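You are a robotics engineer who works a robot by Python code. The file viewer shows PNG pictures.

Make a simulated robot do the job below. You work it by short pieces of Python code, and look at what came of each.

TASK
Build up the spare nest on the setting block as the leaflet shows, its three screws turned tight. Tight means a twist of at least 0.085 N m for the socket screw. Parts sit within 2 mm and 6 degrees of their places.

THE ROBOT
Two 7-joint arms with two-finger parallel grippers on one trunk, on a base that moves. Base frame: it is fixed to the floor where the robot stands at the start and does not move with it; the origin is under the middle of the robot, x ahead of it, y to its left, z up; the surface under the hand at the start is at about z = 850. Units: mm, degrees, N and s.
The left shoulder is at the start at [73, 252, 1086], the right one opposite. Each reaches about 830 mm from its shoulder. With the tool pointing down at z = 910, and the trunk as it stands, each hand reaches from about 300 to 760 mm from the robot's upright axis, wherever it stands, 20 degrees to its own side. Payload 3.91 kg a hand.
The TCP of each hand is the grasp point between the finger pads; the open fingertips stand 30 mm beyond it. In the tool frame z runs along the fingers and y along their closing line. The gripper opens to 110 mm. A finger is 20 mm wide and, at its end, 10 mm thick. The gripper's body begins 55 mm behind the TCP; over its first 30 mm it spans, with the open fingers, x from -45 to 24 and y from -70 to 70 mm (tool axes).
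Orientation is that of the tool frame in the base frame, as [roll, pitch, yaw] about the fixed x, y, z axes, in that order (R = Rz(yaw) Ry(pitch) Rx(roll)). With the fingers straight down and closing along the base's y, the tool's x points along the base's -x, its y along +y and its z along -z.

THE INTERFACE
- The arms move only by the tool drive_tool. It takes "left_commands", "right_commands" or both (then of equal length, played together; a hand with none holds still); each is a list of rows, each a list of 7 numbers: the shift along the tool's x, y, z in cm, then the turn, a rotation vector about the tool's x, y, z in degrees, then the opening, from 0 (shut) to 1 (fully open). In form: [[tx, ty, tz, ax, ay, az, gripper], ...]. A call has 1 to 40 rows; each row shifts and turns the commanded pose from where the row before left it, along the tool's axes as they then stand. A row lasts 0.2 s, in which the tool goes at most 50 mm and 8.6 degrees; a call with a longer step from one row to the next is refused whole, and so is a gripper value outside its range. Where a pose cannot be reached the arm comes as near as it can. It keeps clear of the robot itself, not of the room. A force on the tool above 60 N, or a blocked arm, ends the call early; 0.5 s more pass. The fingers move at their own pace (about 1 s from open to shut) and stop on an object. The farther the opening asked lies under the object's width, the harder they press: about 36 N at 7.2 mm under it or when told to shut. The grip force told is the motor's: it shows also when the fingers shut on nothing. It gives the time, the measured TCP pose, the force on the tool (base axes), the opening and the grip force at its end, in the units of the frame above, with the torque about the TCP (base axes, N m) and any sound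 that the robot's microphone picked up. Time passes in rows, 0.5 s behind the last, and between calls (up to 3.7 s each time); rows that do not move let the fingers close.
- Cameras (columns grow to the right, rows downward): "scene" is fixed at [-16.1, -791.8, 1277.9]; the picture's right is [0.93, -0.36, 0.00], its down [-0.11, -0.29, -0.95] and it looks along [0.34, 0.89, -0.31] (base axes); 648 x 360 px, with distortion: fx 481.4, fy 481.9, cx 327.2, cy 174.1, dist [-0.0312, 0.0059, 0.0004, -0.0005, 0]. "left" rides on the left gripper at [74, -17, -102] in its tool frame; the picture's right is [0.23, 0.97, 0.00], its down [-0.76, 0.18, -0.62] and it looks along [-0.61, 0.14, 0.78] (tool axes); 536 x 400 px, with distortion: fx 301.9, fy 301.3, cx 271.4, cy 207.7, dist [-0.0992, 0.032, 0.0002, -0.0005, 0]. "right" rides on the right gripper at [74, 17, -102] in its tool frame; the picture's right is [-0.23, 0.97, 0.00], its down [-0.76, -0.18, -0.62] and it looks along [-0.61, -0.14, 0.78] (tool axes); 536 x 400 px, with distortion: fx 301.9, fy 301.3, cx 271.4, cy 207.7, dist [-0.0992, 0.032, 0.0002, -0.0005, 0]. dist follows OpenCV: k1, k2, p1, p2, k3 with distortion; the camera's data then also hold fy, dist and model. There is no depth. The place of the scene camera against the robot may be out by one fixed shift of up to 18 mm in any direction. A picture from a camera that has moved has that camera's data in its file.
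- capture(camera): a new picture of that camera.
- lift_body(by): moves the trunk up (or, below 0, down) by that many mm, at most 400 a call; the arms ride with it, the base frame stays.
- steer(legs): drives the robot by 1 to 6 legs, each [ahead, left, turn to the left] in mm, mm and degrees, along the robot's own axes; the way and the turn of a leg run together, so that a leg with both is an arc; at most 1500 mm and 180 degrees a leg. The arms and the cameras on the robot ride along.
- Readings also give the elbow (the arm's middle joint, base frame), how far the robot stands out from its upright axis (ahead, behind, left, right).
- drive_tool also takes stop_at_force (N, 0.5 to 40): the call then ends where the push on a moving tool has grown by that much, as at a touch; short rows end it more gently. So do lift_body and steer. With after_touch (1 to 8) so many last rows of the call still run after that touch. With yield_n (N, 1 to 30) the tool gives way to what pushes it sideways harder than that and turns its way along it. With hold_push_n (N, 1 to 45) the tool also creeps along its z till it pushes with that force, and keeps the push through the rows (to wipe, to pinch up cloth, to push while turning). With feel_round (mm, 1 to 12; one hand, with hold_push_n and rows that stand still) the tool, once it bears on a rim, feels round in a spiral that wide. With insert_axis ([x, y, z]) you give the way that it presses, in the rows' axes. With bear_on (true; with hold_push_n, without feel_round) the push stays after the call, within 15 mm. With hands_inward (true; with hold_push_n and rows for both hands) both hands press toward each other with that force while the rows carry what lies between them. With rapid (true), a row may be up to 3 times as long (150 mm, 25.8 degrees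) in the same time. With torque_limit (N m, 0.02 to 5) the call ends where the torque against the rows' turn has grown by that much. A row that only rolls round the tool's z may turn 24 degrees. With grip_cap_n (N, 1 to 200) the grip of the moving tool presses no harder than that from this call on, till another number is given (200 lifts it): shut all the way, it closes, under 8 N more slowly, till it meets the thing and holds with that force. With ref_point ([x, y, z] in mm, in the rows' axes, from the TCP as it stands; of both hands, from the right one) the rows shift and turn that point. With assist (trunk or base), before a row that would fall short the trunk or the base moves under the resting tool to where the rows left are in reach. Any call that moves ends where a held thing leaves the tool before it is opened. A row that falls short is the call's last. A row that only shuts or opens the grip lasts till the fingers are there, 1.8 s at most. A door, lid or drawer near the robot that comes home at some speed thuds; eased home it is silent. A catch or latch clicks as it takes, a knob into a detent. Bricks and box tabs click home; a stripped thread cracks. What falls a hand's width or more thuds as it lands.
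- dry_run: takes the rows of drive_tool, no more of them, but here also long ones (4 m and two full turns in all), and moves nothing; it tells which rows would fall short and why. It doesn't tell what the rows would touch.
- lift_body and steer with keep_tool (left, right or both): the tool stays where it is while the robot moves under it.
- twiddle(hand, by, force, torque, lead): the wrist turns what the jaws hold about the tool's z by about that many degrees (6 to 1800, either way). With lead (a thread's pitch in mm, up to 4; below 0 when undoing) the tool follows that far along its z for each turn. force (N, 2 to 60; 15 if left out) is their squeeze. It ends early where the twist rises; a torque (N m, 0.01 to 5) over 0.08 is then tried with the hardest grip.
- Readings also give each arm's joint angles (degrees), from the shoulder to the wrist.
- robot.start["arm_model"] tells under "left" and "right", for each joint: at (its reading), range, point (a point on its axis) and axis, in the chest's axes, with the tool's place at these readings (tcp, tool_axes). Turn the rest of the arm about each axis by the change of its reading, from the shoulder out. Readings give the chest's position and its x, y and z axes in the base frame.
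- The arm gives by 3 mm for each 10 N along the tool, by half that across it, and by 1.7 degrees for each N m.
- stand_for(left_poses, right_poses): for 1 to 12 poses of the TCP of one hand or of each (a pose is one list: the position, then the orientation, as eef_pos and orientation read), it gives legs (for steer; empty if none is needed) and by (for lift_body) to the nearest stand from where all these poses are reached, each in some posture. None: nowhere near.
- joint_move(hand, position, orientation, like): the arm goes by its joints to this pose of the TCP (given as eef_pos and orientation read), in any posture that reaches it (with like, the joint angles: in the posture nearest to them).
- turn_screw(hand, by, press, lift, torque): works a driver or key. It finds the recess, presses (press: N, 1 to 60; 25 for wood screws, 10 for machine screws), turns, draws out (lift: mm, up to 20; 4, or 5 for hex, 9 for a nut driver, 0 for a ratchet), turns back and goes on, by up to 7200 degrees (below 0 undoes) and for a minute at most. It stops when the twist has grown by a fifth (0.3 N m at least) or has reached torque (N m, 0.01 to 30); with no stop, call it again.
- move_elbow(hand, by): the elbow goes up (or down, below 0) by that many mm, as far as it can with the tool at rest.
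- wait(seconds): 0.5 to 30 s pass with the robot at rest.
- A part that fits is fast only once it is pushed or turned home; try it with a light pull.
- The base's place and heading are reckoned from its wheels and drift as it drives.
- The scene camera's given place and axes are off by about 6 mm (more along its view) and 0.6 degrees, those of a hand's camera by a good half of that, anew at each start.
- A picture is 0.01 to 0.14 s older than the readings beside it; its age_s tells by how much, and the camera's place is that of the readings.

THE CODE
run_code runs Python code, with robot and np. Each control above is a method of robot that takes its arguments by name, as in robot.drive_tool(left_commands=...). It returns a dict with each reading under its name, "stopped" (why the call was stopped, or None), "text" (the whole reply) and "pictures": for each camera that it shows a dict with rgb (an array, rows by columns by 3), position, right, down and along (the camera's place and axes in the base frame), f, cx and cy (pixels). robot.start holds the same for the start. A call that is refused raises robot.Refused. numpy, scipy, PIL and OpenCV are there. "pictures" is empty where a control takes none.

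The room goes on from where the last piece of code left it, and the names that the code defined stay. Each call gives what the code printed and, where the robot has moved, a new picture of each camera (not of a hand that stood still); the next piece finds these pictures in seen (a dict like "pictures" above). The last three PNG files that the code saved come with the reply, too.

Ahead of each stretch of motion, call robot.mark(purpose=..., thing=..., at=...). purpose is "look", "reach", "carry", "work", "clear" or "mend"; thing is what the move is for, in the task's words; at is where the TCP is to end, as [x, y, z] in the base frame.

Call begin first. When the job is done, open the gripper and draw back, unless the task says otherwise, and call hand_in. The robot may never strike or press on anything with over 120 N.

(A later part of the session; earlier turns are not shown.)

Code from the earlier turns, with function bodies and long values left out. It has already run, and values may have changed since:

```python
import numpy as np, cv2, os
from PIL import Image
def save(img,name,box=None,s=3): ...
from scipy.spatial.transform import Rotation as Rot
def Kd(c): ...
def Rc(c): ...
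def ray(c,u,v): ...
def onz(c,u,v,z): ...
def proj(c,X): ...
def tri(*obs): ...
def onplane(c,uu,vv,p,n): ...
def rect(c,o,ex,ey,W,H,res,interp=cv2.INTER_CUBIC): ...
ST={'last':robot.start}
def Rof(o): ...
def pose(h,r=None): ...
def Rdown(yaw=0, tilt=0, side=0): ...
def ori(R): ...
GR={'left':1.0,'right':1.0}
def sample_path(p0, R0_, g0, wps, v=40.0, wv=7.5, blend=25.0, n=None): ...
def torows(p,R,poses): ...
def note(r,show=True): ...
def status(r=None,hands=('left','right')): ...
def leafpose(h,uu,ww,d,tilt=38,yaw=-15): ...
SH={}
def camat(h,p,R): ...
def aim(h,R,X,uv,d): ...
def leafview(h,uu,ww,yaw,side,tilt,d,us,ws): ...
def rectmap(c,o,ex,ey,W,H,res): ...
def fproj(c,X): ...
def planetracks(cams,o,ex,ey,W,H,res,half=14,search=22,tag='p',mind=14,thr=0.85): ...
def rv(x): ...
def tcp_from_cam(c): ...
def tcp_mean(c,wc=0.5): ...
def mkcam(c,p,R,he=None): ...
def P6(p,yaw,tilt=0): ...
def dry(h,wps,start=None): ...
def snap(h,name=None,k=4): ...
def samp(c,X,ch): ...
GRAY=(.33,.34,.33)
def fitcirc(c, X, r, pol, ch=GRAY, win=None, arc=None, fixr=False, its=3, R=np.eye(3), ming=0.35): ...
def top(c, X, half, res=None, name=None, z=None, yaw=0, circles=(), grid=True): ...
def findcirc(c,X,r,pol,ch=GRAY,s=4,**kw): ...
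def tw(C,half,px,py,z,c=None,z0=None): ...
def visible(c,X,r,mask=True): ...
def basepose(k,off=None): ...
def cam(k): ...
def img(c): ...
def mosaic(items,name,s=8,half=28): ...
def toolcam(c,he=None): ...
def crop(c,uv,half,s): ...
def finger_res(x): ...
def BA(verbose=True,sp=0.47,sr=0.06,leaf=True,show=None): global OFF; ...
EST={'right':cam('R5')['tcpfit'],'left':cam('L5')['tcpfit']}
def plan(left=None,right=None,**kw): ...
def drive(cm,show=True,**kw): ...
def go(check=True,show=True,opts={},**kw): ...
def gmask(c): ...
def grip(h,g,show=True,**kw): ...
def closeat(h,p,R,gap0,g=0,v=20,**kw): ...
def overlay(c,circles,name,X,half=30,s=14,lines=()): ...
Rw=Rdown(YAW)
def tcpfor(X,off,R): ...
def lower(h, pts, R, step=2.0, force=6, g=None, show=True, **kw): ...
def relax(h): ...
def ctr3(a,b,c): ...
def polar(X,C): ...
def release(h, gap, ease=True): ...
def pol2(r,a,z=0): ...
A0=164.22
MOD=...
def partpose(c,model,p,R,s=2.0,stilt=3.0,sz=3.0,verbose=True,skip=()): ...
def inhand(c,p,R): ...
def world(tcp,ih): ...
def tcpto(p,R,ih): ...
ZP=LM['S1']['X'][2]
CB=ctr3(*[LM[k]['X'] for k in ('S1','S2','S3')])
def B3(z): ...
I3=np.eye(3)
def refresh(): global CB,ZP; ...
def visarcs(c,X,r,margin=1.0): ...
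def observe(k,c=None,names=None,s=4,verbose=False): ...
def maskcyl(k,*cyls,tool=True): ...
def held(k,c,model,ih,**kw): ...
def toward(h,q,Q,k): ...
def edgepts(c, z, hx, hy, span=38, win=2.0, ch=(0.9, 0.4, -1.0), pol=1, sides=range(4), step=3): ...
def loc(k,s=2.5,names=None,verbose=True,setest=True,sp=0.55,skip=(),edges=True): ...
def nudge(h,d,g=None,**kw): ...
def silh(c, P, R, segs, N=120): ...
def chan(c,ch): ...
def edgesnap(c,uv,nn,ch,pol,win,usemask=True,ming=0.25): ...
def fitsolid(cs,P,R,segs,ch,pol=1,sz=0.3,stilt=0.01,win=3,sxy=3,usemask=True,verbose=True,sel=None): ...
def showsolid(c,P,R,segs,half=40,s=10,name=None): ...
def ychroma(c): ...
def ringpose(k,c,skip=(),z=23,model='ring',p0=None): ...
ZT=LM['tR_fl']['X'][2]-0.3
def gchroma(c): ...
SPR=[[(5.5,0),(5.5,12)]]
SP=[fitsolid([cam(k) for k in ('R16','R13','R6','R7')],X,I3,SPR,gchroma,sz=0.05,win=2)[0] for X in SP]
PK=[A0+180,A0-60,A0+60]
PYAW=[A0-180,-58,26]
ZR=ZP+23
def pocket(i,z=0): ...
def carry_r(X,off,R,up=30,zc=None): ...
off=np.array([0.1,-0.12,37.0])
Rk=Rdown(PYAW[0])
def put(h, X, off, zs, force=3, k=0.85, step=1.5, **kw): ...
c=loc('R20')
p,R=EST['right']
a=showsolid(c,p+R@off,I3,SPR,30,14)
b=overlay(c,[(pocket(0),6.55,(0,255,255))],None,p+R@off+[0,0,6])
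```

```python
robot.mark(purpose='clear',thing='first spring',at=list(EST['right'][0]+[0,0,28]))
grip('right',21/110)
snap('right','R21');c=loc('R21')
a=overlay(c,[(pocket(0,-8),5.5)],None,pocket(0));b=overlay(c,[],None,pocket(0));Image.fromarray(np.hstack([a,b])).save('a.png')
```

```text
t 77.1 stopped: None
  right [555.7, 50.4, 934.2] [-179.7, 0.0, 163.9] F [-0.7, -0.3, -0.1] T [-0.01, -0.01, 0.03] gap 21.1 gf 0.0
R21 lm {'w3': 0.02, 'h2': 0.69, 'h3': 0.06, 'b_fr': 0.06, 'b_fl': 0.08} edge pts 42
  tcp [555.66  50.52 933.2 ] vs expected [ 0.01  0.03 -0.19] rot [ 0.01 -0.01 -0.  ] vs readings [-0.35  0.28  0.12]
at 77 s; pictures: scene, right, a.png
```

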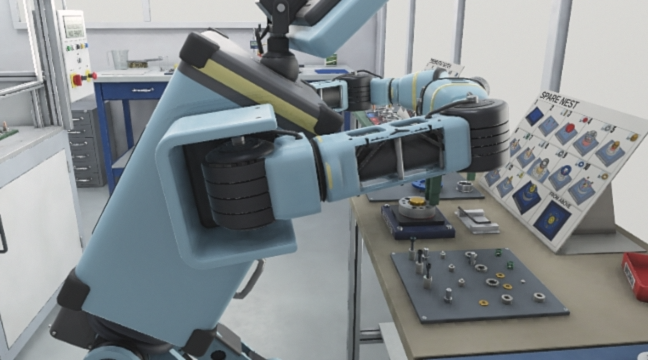

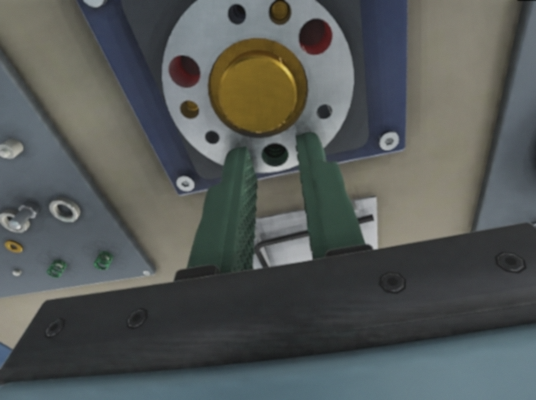

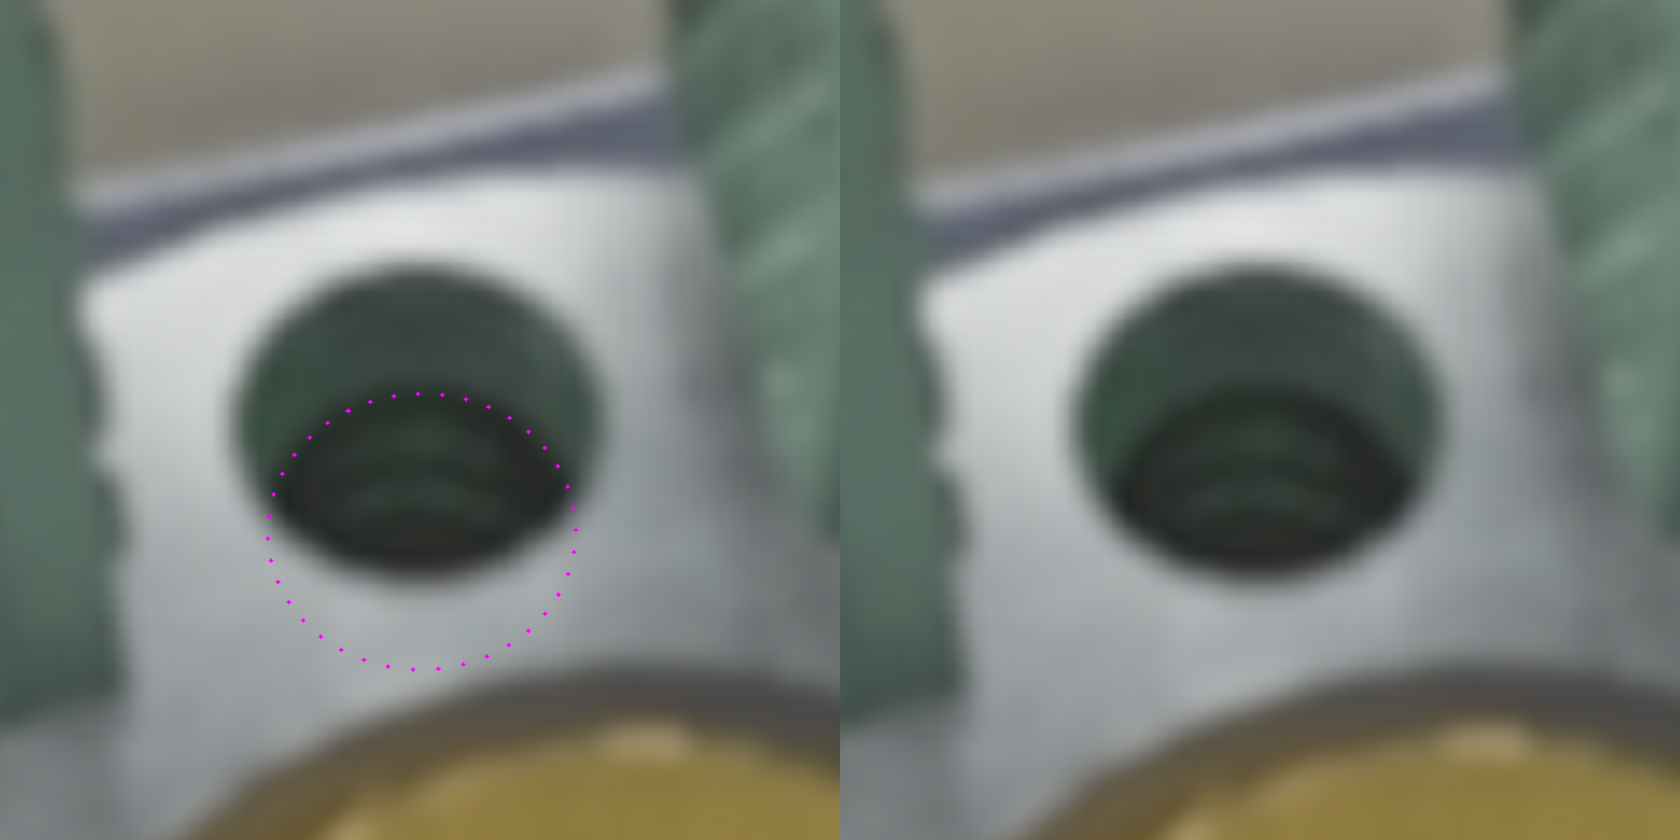

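```python
NV={'right':21,'left':25}
def look(h,cyl=None,**kw):
    NV[h]+=1;k=h[0].upper()+str(NV[h]);snap(h,k)
    if cyl: maskcyl(k,*cyl)
    c=loc(k,**kw);c['name']=k;return c
def reach_r(q,R,gap,up=26,zc=960,above=3):
    p,R0_=EST['right'];q=np.array(q,float);d=(q-p)*[1,1,0];d/=np.linalg.norm(d)
    Rm=rv(0.1*np.degrees(Rot.from_matrix(R@R0_.T).as_rotvec()))@R0_
    go(right=[(p+[0,0,up],None,None),(np.r_[p[:2]+d[:2]*40,max(zc,p[2]+up)],Rm,gap/110),(np.r_[q[:2]-d[:2]*6,q[2]+42],R,gap/110),(q+[0,0,above],R,gap/110)],blend=13)
def take(h,X,z,cap=None,k=1.0,yoff=-0.12,**kw):
    p,R=EST[h];q=np.array([X[0],X[1],z])-R@np.array([0,yoff,0])*[1,1,0];q[:2]=p[:2]+k*(q[:2]-p[:2])
    if cap: kw['grip_cap_n']=cap
    n=max(1,int(np.ceil(np.linalg.norm(q-p)/5)))
    return drive({h+'_commands':torows(p,R,[(p+(q-p)*(i+1)/n,R,GR[h]) for i in range(n)]+[(q,R,GR[h]),(q,R,0)])},**kw)
def spring(i):
    global off
    robot.mark(purpose='reach',thing=['first','second','third'][i]+' spring',at=[SP[i][0],SP[i][1],893])
    reach_r([SP[i][0],SP[i][1],892.7],Rdown([0,-35,-10][i]),21)
    c=look('right')
    X,_=fitsolid(c,SP[i],I3,SPR,gchroma,sz=0.05,win=2);X=(X+SP[i])/2
    take('right',X,892.7,cap=10)
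    c=look('right');off=inhand(c,X,I3)[0];print('in hand',off);off[1]=-0.12
    assert 10.5<ST['last']['right_finger_gap']<12.5
    robot.mark(purpose='carry',thing=['first','second','third'][i]+' spring',at=list(pocket(i,33)))
    carry_r(pocket(i,6),off,Rdown(PYAW[i]))
    c=look('right');ringpose(c['name'],c,skip=(8,))
    p,R=EST['right'];print('tip - pocket',p+R@off-pocket(i))
    a=showsolid(c,p+R@off,I3,SPR,30,14);b=overlay(c,[(pocket(i),6.55,(0,255,255))],None,p+R@off+[0,0,6]);Image.fromarray(np.hstack([a,b])).save('a.png')
spring(1)
```

```text
t 79.3 stopped: None
  right [576.8, -183.9, 894.8] [-179.8, 0.1, 145.4] F [-0.5, -0.3, -0.4] T [0.02, -0.01, 0.01] gap 21.1 gf 0.1
R22 lm {'w2': 0.22, 'w3': 0.17, 'h1': 0.21, 'h2': 0.46, 'tR_fl': 0.09} edge pts 0
  tcp [ 577.05 -184.44  894.89] vs expected [ 1.06  0.04 -0.81] rot [-0.12  0.03  0.31] vs readings [0.02 0.17 0.19]
  solid [ 575.86 -184.6   855.62] tilt [ 0. -0.] grow px -0.23 mad px 0.23 n 122
t 80.7 stopped: None
  right [575.5, -184.8, 894.0] [180.0, 0.1, 145.0] F [-0.3, 0.2, -0.2] T [0.0, 0.0, 0.0] gap 11.2 gf 9.4
R23 lm {'w2': 0.17, 'w3': 0.18, 'h1': 0.17, 'h2': 0.57, 'tR_fl': 0.13} edge pts 0
  tcp [ 575.78 -183.8   892.78] vs expected [-0.22  0.64  0.08] rot [ 0.03 -0.1  -0.31] vs readings [-0.32  0.08 -0.6 ]
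in hand [-0.47 -0.49 37.16]
t 83.5 stopped: None
  right [515.6, 87.4, 944.7] [179.8, -0.2, 122.1] F [0.0, 0.0, -0.6] T [-0.02, -0.01, -0.02] gap 11.2 gf 9.7
R24 lm {'tR_nl': 0.06, 'b_nr': 0.22, 'b_nl': 0.44, 'b_fl': 0.12} edge pts 65
  tcp [517.38  88.33 944.36] vs expected [-0.25 -0.74  1.04] rot [0.31 0.   0.11] vs readings [ 1.2   0.93 -0.73]
Traceback (most recent call last):
  File "code67", line 27, in spring
    c=look('right');ringpose(c['name'],c,skip=(8,))
                    ~~~~~~~~^^^^^^^^^^^^^^^^^^^^^^^
  File "code60", line 7, in ringpose
    pw,Rw_=partpose(d,MOD[model],B3(ZP+z) if p0 is None else p0,I3,stilt=0.3,sz=0.5,s=1.2,skip=skip);print('  ',model,'off centre',pw[:2]-CB,'top over plate %.2f'%(pw[2]-ZP));return pw,Rw_
           ~~~~~~~~^^^^^^^^^^^^^^^^^^^^^^^^^^^^^^^^^^^^^^^^^^^^^^^^^^^^^^^^^^^^^^^^^^^^^^^^^^^^^^^^^
  File "code41", line 23, in partpose
    o=least_squares(fn,np.zeros(6),loss='soft_l1');p=p0+o.x[:3];R=rv(o.x[3:])@R0_
  File "code41", line 22, in fn
    Q=rv(d[3:])@R0_;return np.r_[((fproj(c,p0+d[:3]+Xs@Q.T)-uv)/0.12).ravel(),d[:3]/[5,5,sz],d[3:]/[stilt,stilt,5]]
                                                    ~~^~~~
ValueError: matmul: Input operand 1 has a mismatch in its core dimension 0, with gufunc signature (n?,k),(k,m?)->(n?,m?) (size 3 is different from 0)
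at 84 s; pictures: scene, right
```

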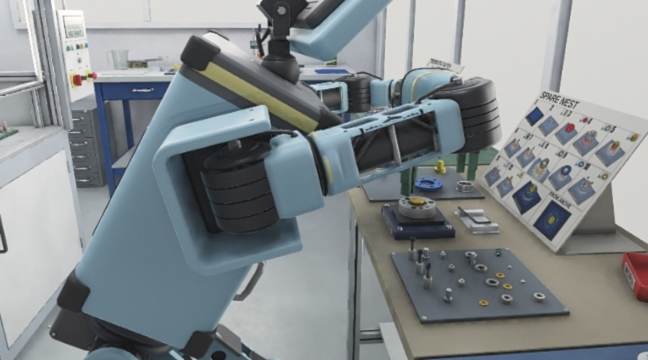

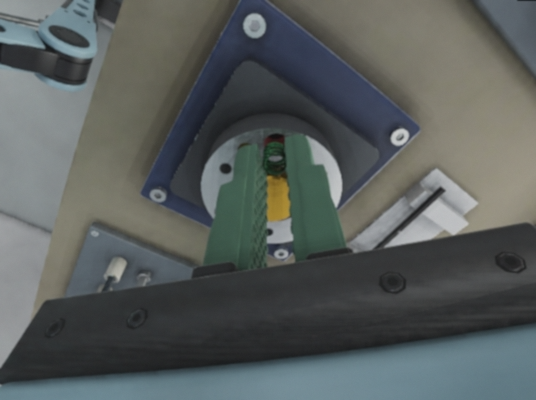

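```python
def ringpose(k,c,skip=(),z=23,model='ring',p0=None):
    d=dict(c);d['mask']=gmask({a:b for a,b in SH[k].items() if a!='mask'})
    try: pw,Rw_=partpose(d,MOD[model],B3(ZP+z) if p0 is None else p0,I3,stilt=0.3,sz=0.5,s=1.2,skip=skip)
    except ValueError: print('  holes hidden');return None
    print('  ',model,'off centre',pw[:2]-CB,'top over plate %.2f'%(pw[2]-ZP));return pw,Rw_
def showpk(c,i,S=SPR):
    p,R=EST['right'];print('tip - pocket',p+R@off-pocket(i))
    a=showsolid(c,p+R@off,I3,S,30,14);b=overlay(c,[(pocket(i),6.55,(0,255,255))],None,p+R@off+[0,0,6]);Image.fromarray(np.hstack([a,b])).save('a.png')
showpk(cam('R24'),1)
```

```text
tip - pocket [-0.25 -0.54  7.04]
at 84 s; pictures: a.png
```

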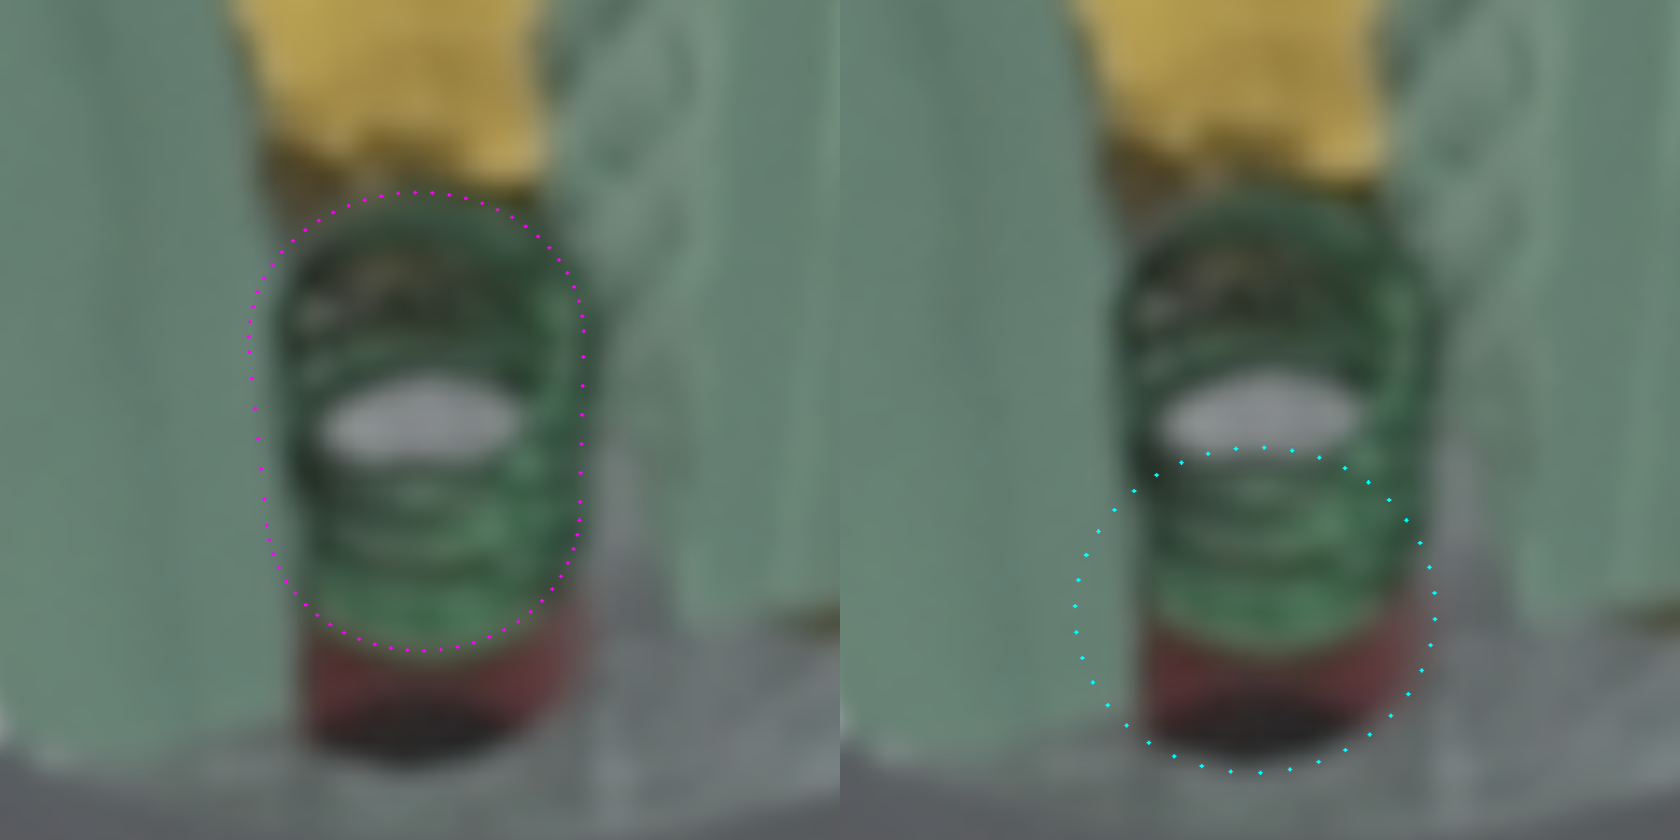

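```python
off=np.array([-0.25,-0.2,37.1])
def drop_spring(i):
    r=put('right',pocket(i),off,[2,-4.1])
    c=look('right');p,R=EST['right'];e=p+R@off-pocket(i);print('tip - pocket',e)
    a=showsolid(c,p+R@off,I3,SPR,30,14)
    if r['stopped'] is None and np.hypot(*e[:2])<0.8 and e[2]<-2.5:
        robot.mark(purpose='clear',thing=['first','second','third'][i]+' spring',at=list(p+[0,0,28]))
        grip('right',20/110);c=look('right',verbose=False)
    b=overlay(c,[(pocket(i,-8),5.5)],None,pocket(i));Image.fromarray(np.hstack([a,b])).save('a.png')
drop_spring(1)
```

```text
t 85.7 stopped: None
  right [517.2, 88.0, 934.4] [179.8, -0.2, 122.1] F [-0.5, -0.2, -0.2] T [0.03, 0.0, -0.02] gap 11.2 gf 10.0
R25 lm {'tR_nl': 0.19, 'b_nr': 0.16, 'b_nl': 0.37, 'b_fl': 0.08} edge pts 64
  tcp [517.85  88.51 932.87] vs expected [ 0.1  -0.15 -0.29] rot [-0.01 -0.05 -0.01] vs readings [ 1.15  0.49 -0.26]
tip - pocket [ 0.06 -0.22 -4.39]
t 86.3 stopped: None
  right [517.2, 88.0, 934.3] [179.8, -0.2, 122.1] F [0.2, 0.1, 0.0] T [0.04, 0.02, -0.01] gap 20.5 gf 0.0
at 86 s; pictures: scene, right, a.png
```

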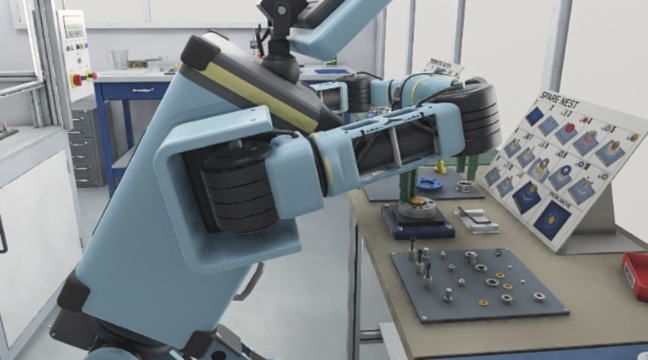

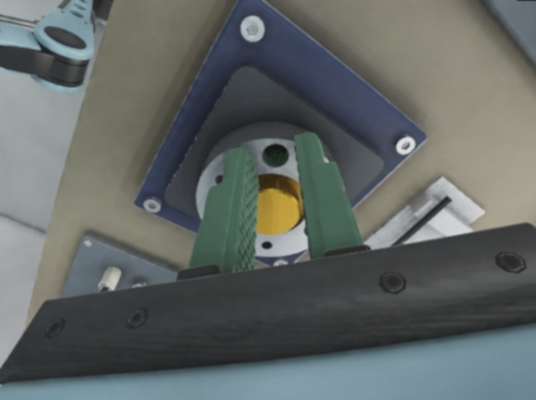

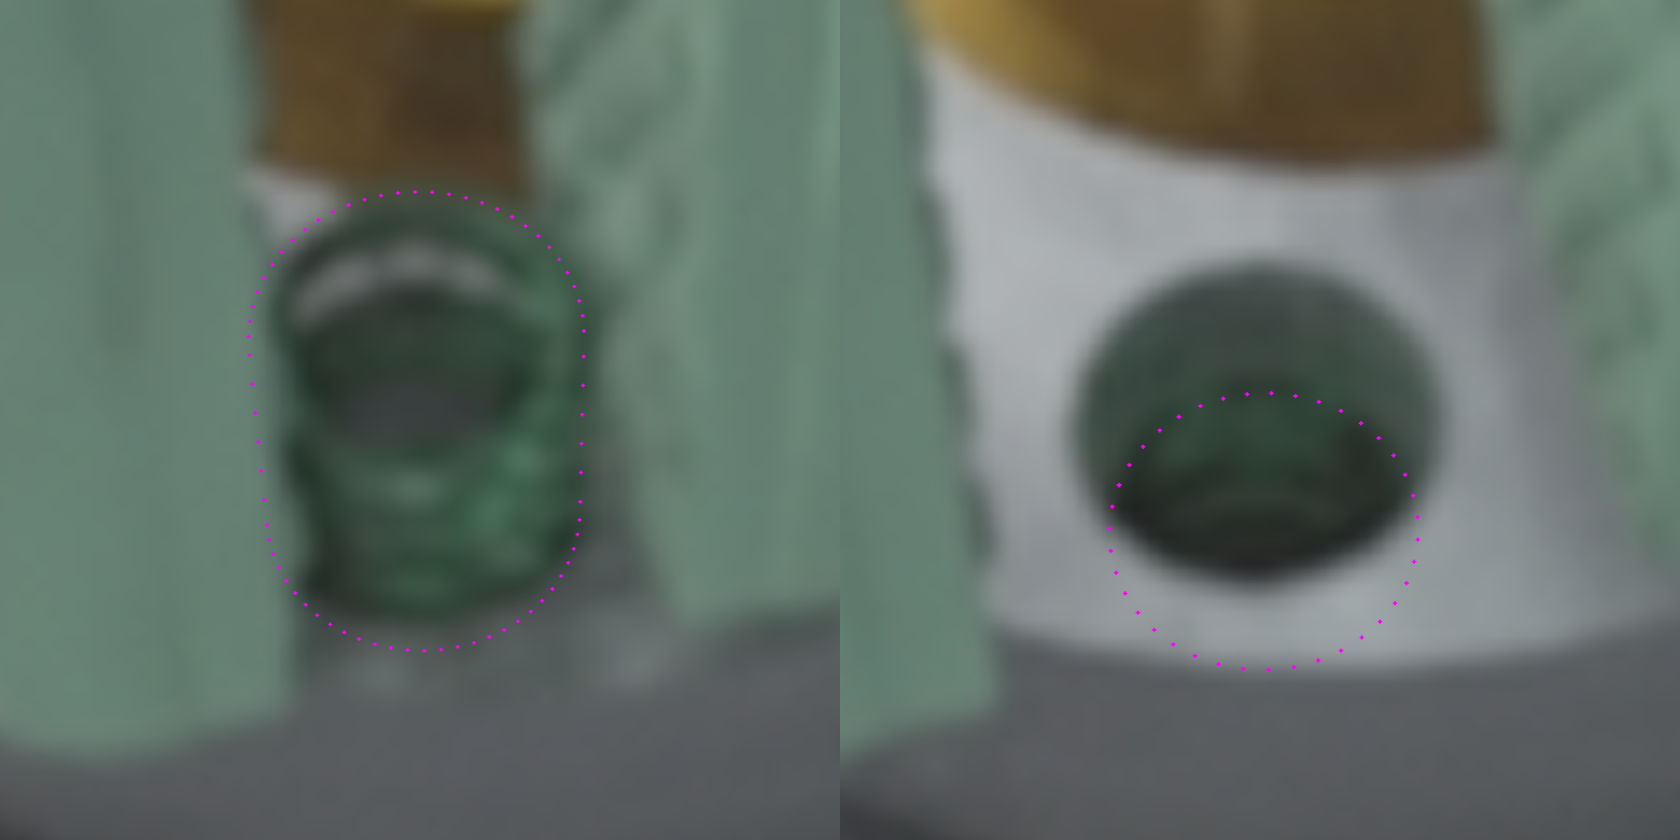

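```python
spring(2)
```

```text
t 88.7 stopped: None
  right [588.1, -137.3, 896.8] [-179.9, 0.1, 170.0] F [0.1, -0.3, 0.5] T [0.01, 0.0, 0.0] gap 20.5 gf 0.0
R27 lm {'w2': 0.43, 'w3': 0.09, 'h1': 0.11, 'h2': 0.46, 'h3': 0.06} edge pts 0
  tcp [ 588.66 -137.74  896.24] vs expected [-0.87 -1.25  0.54] rot [-0.14 -0.12 -0.01] vs readings [-0.03 -0.86 -0.13]
  solid [ 589.53 -136.46  855.68] tilt [-0. -0.] grow px -0.26 mad px 0.27 n 144
t 90.3 stopped: None
  right [589.4, -136.7, 894.9] [-179.9, 0.2, 170.0] F [0.5, 0.1, 0.4] T [-0.02, 0.01, -0.04] gap 11.1 gf 14.2
R28 lm {'w2': 0.09, 'w3': 0.07, 'h1': 0.22, 'h2': 0.59, 'h3': 0.09} edge pts 0
  tcp [ 589.26 -135.96  893.66] vs expected [-0.29  0.4   0.96] rot [ 0.   -0.   -0.08] vs readings [ 0.38  0.2  -1.  ]
in hand [-0.26 -0.38 37.98]
t 92.7 stopped: None
  right [502.5, 37.0, 944.9] [179.7, -0.2, -154.1] F [0.5, -0.4, 0.4] T [0.02, 0.02, 0.05] gap 11.1 gf 13.8
R29 lm {'h3': 0.33, 'peg3': 0.04, 'tR_fl': 0.3, 'tL_nr': 0.21, 'b_nr': 0.05, 'b_nl': 0.04, 'b_fr': 0.05} edge pts 62
  tcp [502.03  36.28 943.95] vs expected [-0.86 -0.65 -0.18] rot [ 0.15  0.39 -0.12] vs readings [-0.73 -0.59 -0.45]
  part [525.42  58.67 900.12] rot [-0.03 -0.   -0.05] res {0: 0.02, 3: 0.03, 7: 0.01}
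   ring off centre [0.03 0.12] top over plate 22.96
tip - pocket [-1.11 -0.55  5.81]
at 93 s; pictures: scene, right, a.png
```

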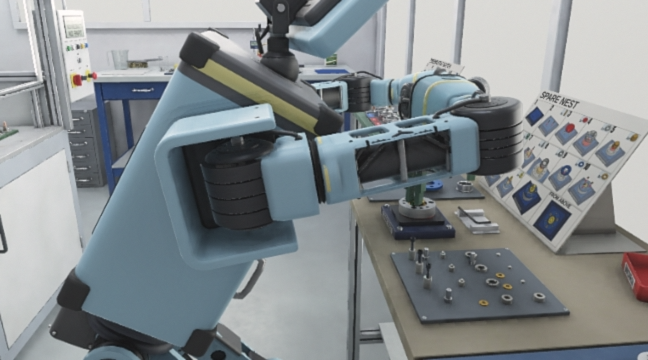

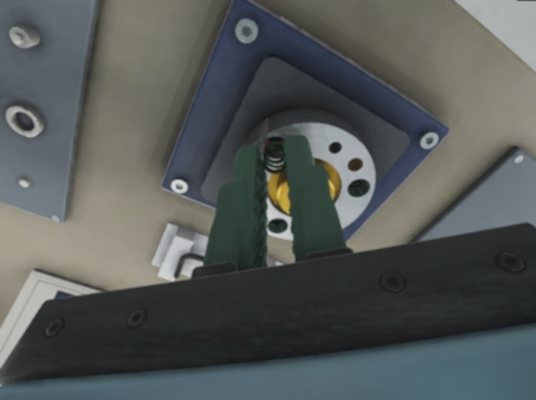

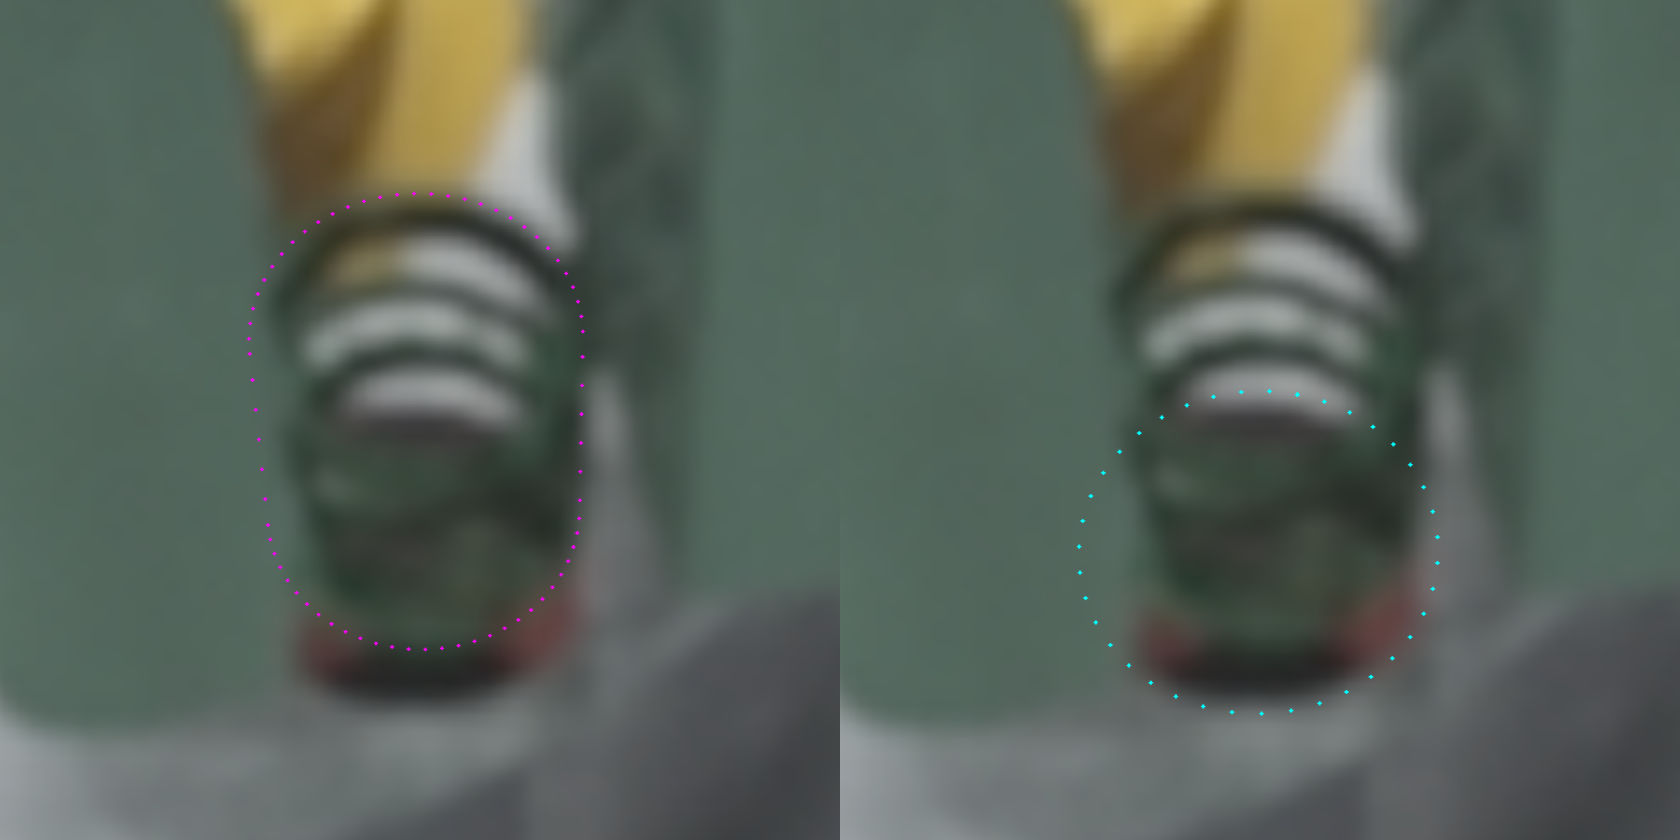

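```python
drop_spring(2)
r0,r4,r5,r6,r8,r14=[cam(k) for k in ('R0','R4','R5','R6','R8','R14')]
PINS=[np.array([409,-236,ZT]),np.array([452.5,-98,ZT]),np.array([524.5,-144.5,ZT])]
rows=[]
for X,ks in zip(PINS,[('R0','R4','R0','R4'),('R4','R8','R14','R15'),('R4','R5','R14','R19')]):
    rows.append(np.hstack([overlay(cam(k),[(X,6,(0,255,255)),(X+[0,0,22],4.2)],None,X+[0,0,11],22,10) for k in ks]))
Image.fromarray(np.vstack(rows)).save('b.png')
```

```text
t 94.7 stopped: None
  right [504.6, 37.3, 933.8] [179.9, 0.2, -154.0] F [-0.9, 0.2, -0.2] T [0.01, 0.01, -0.01] gap 11.1 gf 13.8
R30 lm {'h3': 0.36, 'peg3': 1.33, 'tR_fl': 0.13, 'tL_nr': 0.34, 'b_nr': 0.11, 'b_nl': 0.03, 'b_fr': 0.05} edge pts 64
  tcp [503.13  37.05 934.01] vs expected [ 0.16  0.3  -0.03] rot [-0.12 -0.49  0.02] vs readings [-0.55 -0.7   0.65]
tip - pocket [ 0.32  0.14 -4.13]
t 95.3 stopped: None
  right [504.6, 37.3, 933.8] [179.9, 0.2, -154.0] F [-0.6, 0.2, -0.1] T [0.0, 0.02, 0.01] gap 20.3 gf 0.1
at 95 s; pictures: scene, right, a.png, b.png
```

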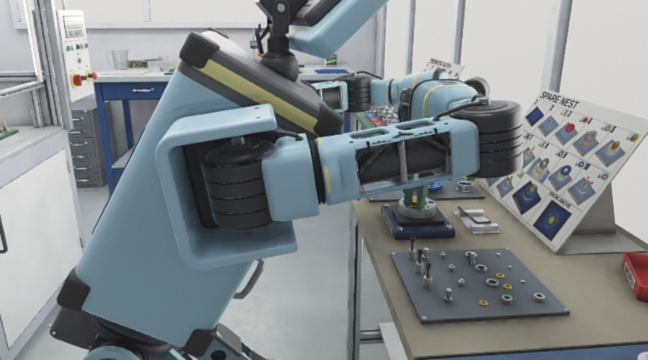

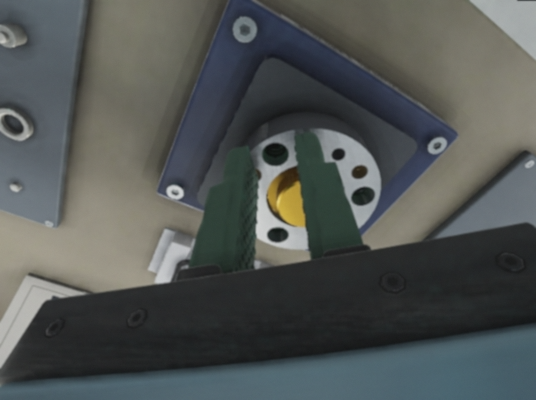

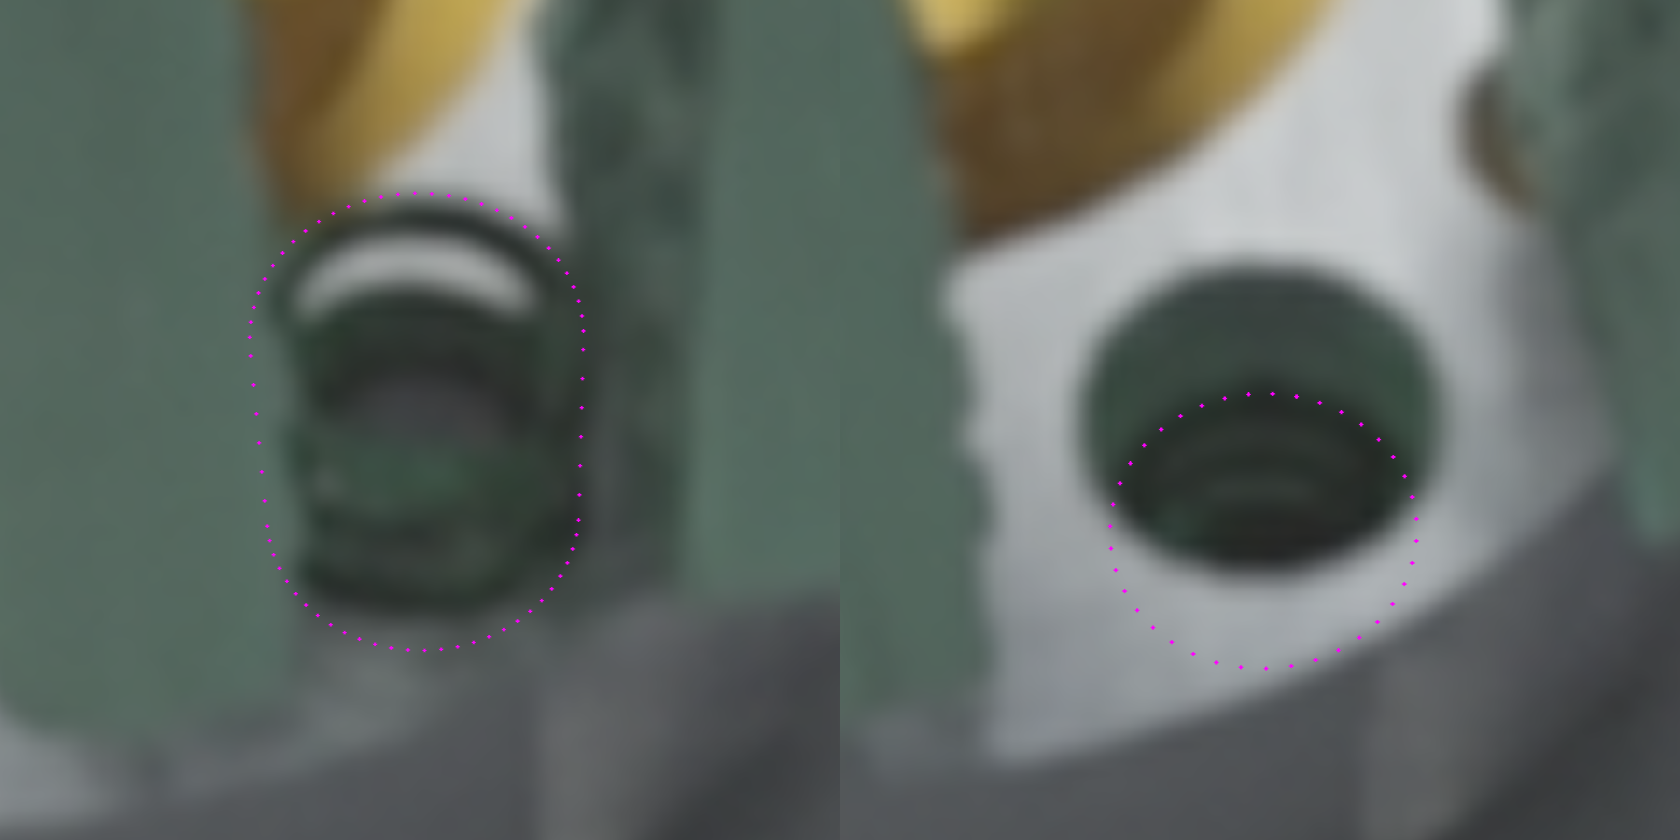

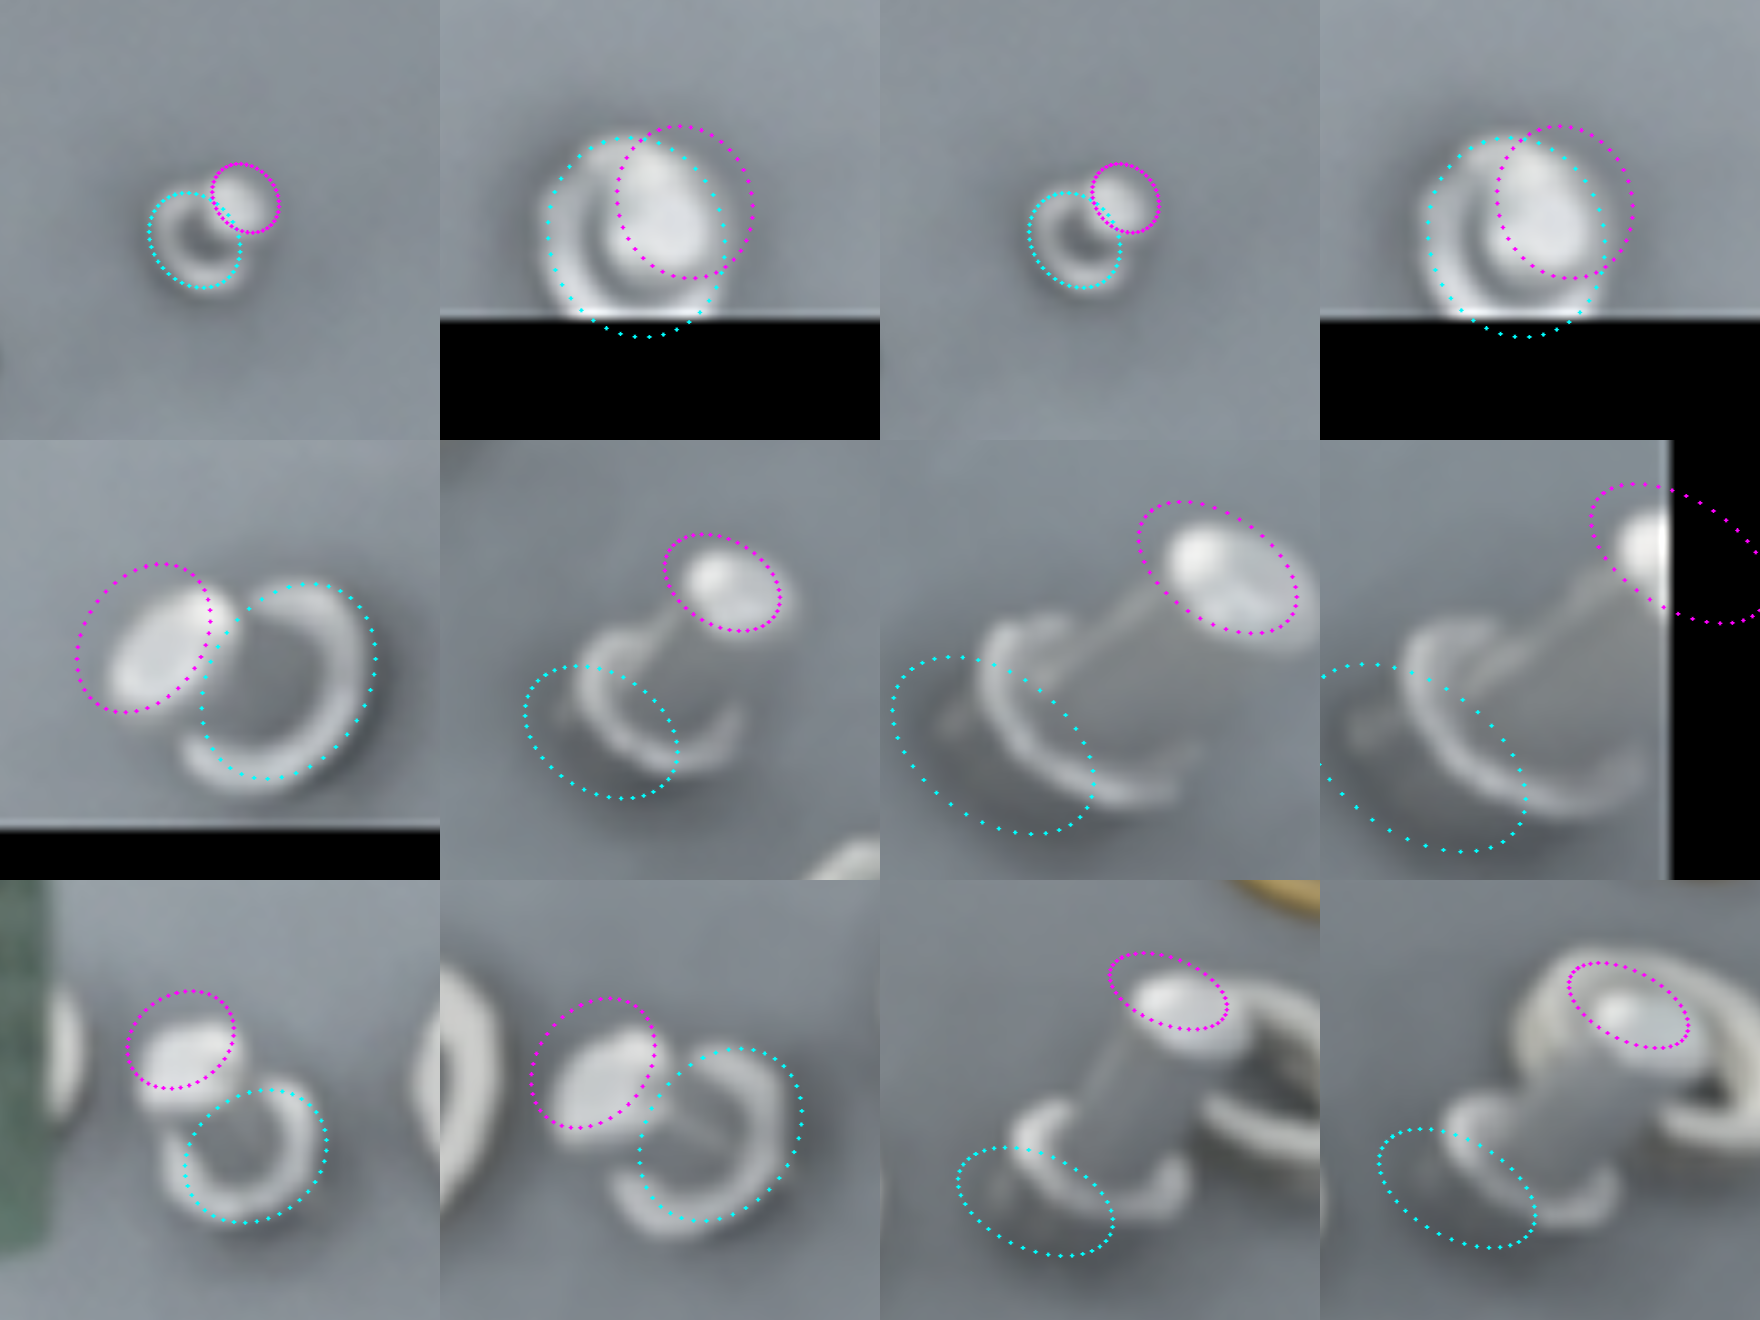

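```python
def nearside(c,X,w=110):
    a=np.degrees(np.arctan2(*(c['position']-X)[1::-1]));return [(a-w,a+w)]
def pincollar(c,X,s=2.5):
    return findcirc(c,X,5.8,1,GRAY,s=s,arc=nearside(c,X),fixr=True)
V=[('R0','R4'),('R0','R4','R8','R14','R9'),('R0','R4','R5','R6','R14','R19','R27')]
for i,(X,ks) in enumerate(zip(PINS,V)):
    X=X+[-1,0,6];ob=[];ot=[]
    for k in ks:
        c=cam(k);f=pincollar(c,X)
        if f: ob.append((c,*f['uv']))
        f=findcirc(c,X+[0,0,15],3.6,1,GRAY,s=2.5)
        if f: ot.append((c,*f['uv']))
    print(i,'collar',tri(*ob),'top',tri(*ot))
for nm,a in [('s1',(552,152)),('s2',(681,155)),('s3',(809,158))]:
    print(nm,[onz(cam('R0'),a[0]/3-.3,a[1]/3-.3,z) for z in (895,900)])
print(tri((cam('R0'),809/3,158/3),(cam('R8'),61,153)),tri((cam('R0'),681/3,155/3),(cam('R8'),2,170)))
mosaic([(cam('R8'),(427,-89,880)),(cam('R8'),(413,-137,880))],'a.png',10,40)
```

```text
0 collar (array([ 408.47, -235.23,  859.11]), [0.31, 0.31]) top (array([ 408.46, -233.82,  878.03]), [0.06, 0.06])
1 collar (array([450.99, -99.4 , 861.05]), [0.23, 0.23, 0.1, 0.07, 0.11]) top (array([451.21, -99.42, 876.45]), [0.57, 0.41, 0.11, 0.46])
2 collar (array([ 522.3 , -144.72,  861.14]), [0.58, 0.13, 0.15, 0.21, 0.22, 0.35, 0.51]) top (array([ 522.49, -144.93,  876.45]), [0.15, 0.13, 0.22, 0.12, 0.37, 0.36, 0.79])
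s1 [array([ 398.51, -186.36,  895.  ]), array([ 397.92, -184.87,  900.  ])]
s2 [array([ 412.49, -138.12,  895.  ]), array([ 411.72, -137.27,  900.  ])]
s3 [array([425.79, -90.22, 895.  ]), array([424.84, -90.  , 900.  ])]
(array([425.86, -89.86, 897.73]), [0.18, 0.18]) (array([ 412.94, -137.58,  897.22]), [0.39, 0.39])
at 95 s; pictures: a.png
```

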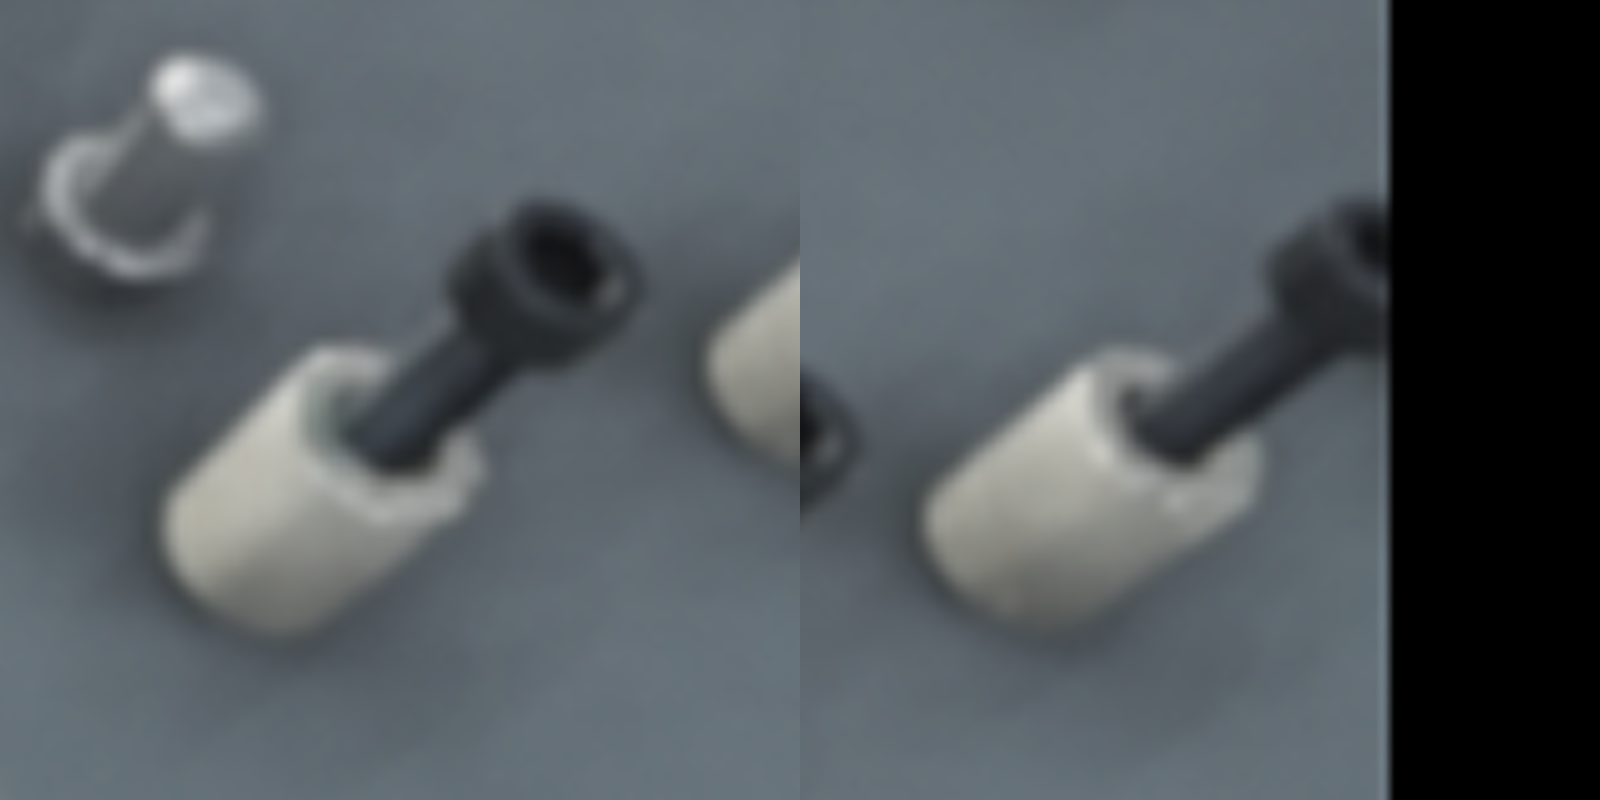

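```python
PINS=[np.array([408.4,-234.6,ZT]),np.array([451.1,-99.4,ZT]),np.array([522.4,-144.8,ZT])]
PIN=[[(6,0),(6,5.5)],[(4,5.5),(4,20),(3,21.3)]]
def pinmeasure(c,X):
    f=pincollar(c,X+[0,0,5.5],s=1.5);g=findcirc(c,X+[0,0,20.8],3.6,1,GRAY,s=1.5)
    print('  collar',f and (f['X'],round(f['inl'],2)),'top',g and (g['X'],round(g['r'],2),round(g['inl'],2)));return f,g
j=2
robot.mark(purpose='reach',thing='first collared pin',at=[*PINS[j][:2],898.4])
reach_r([*PINS[j][:2],898.4],Rdown(5),20,above=17)
c=look('right');pinmeasure(c,PINS[j])
a=showsolid(c,PINS[j],I3,PIN,30,14);b=overlay(c,[],None,PINS[j]+[0,0,10]);Image.fromarray(np.hstack([a,b])).save('a.png')
```

```text
t 97.3 stopped: None
  right [524.4, -144.6, 916.6] [-179.7, -0.2, -174.7] F [0.5, -0.9, 0.8] T [-0.01, -0.01, 0.02] gap 20.3 gf 0.1
R32 lm {'w1': 0.39, 'w2': 0.05, 'w3': 0.18, 'h1': 0.15, 'h2': 0.45, 'peg1': 0.21, 'peg2': 0.17, 'peg3': 0.14, 'b_fr': 0.04, 'tR_fr': 0.39} edge pts 0
  tcp [ 523.49 -144.28  915.27] vs expected [ 1.09  0.52 -0.13] rot [-0.25  0.3   0.22] vs readings [-0.12 -0.19 -0.05]
  collar (array([ 522.07, -144.62,  861.14]), 0.72) top (array([ 522.18, -144.77,  876.44]), np.float64(3.47), 0.6)
at 97 s; pictures: scene, right, a.png
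```

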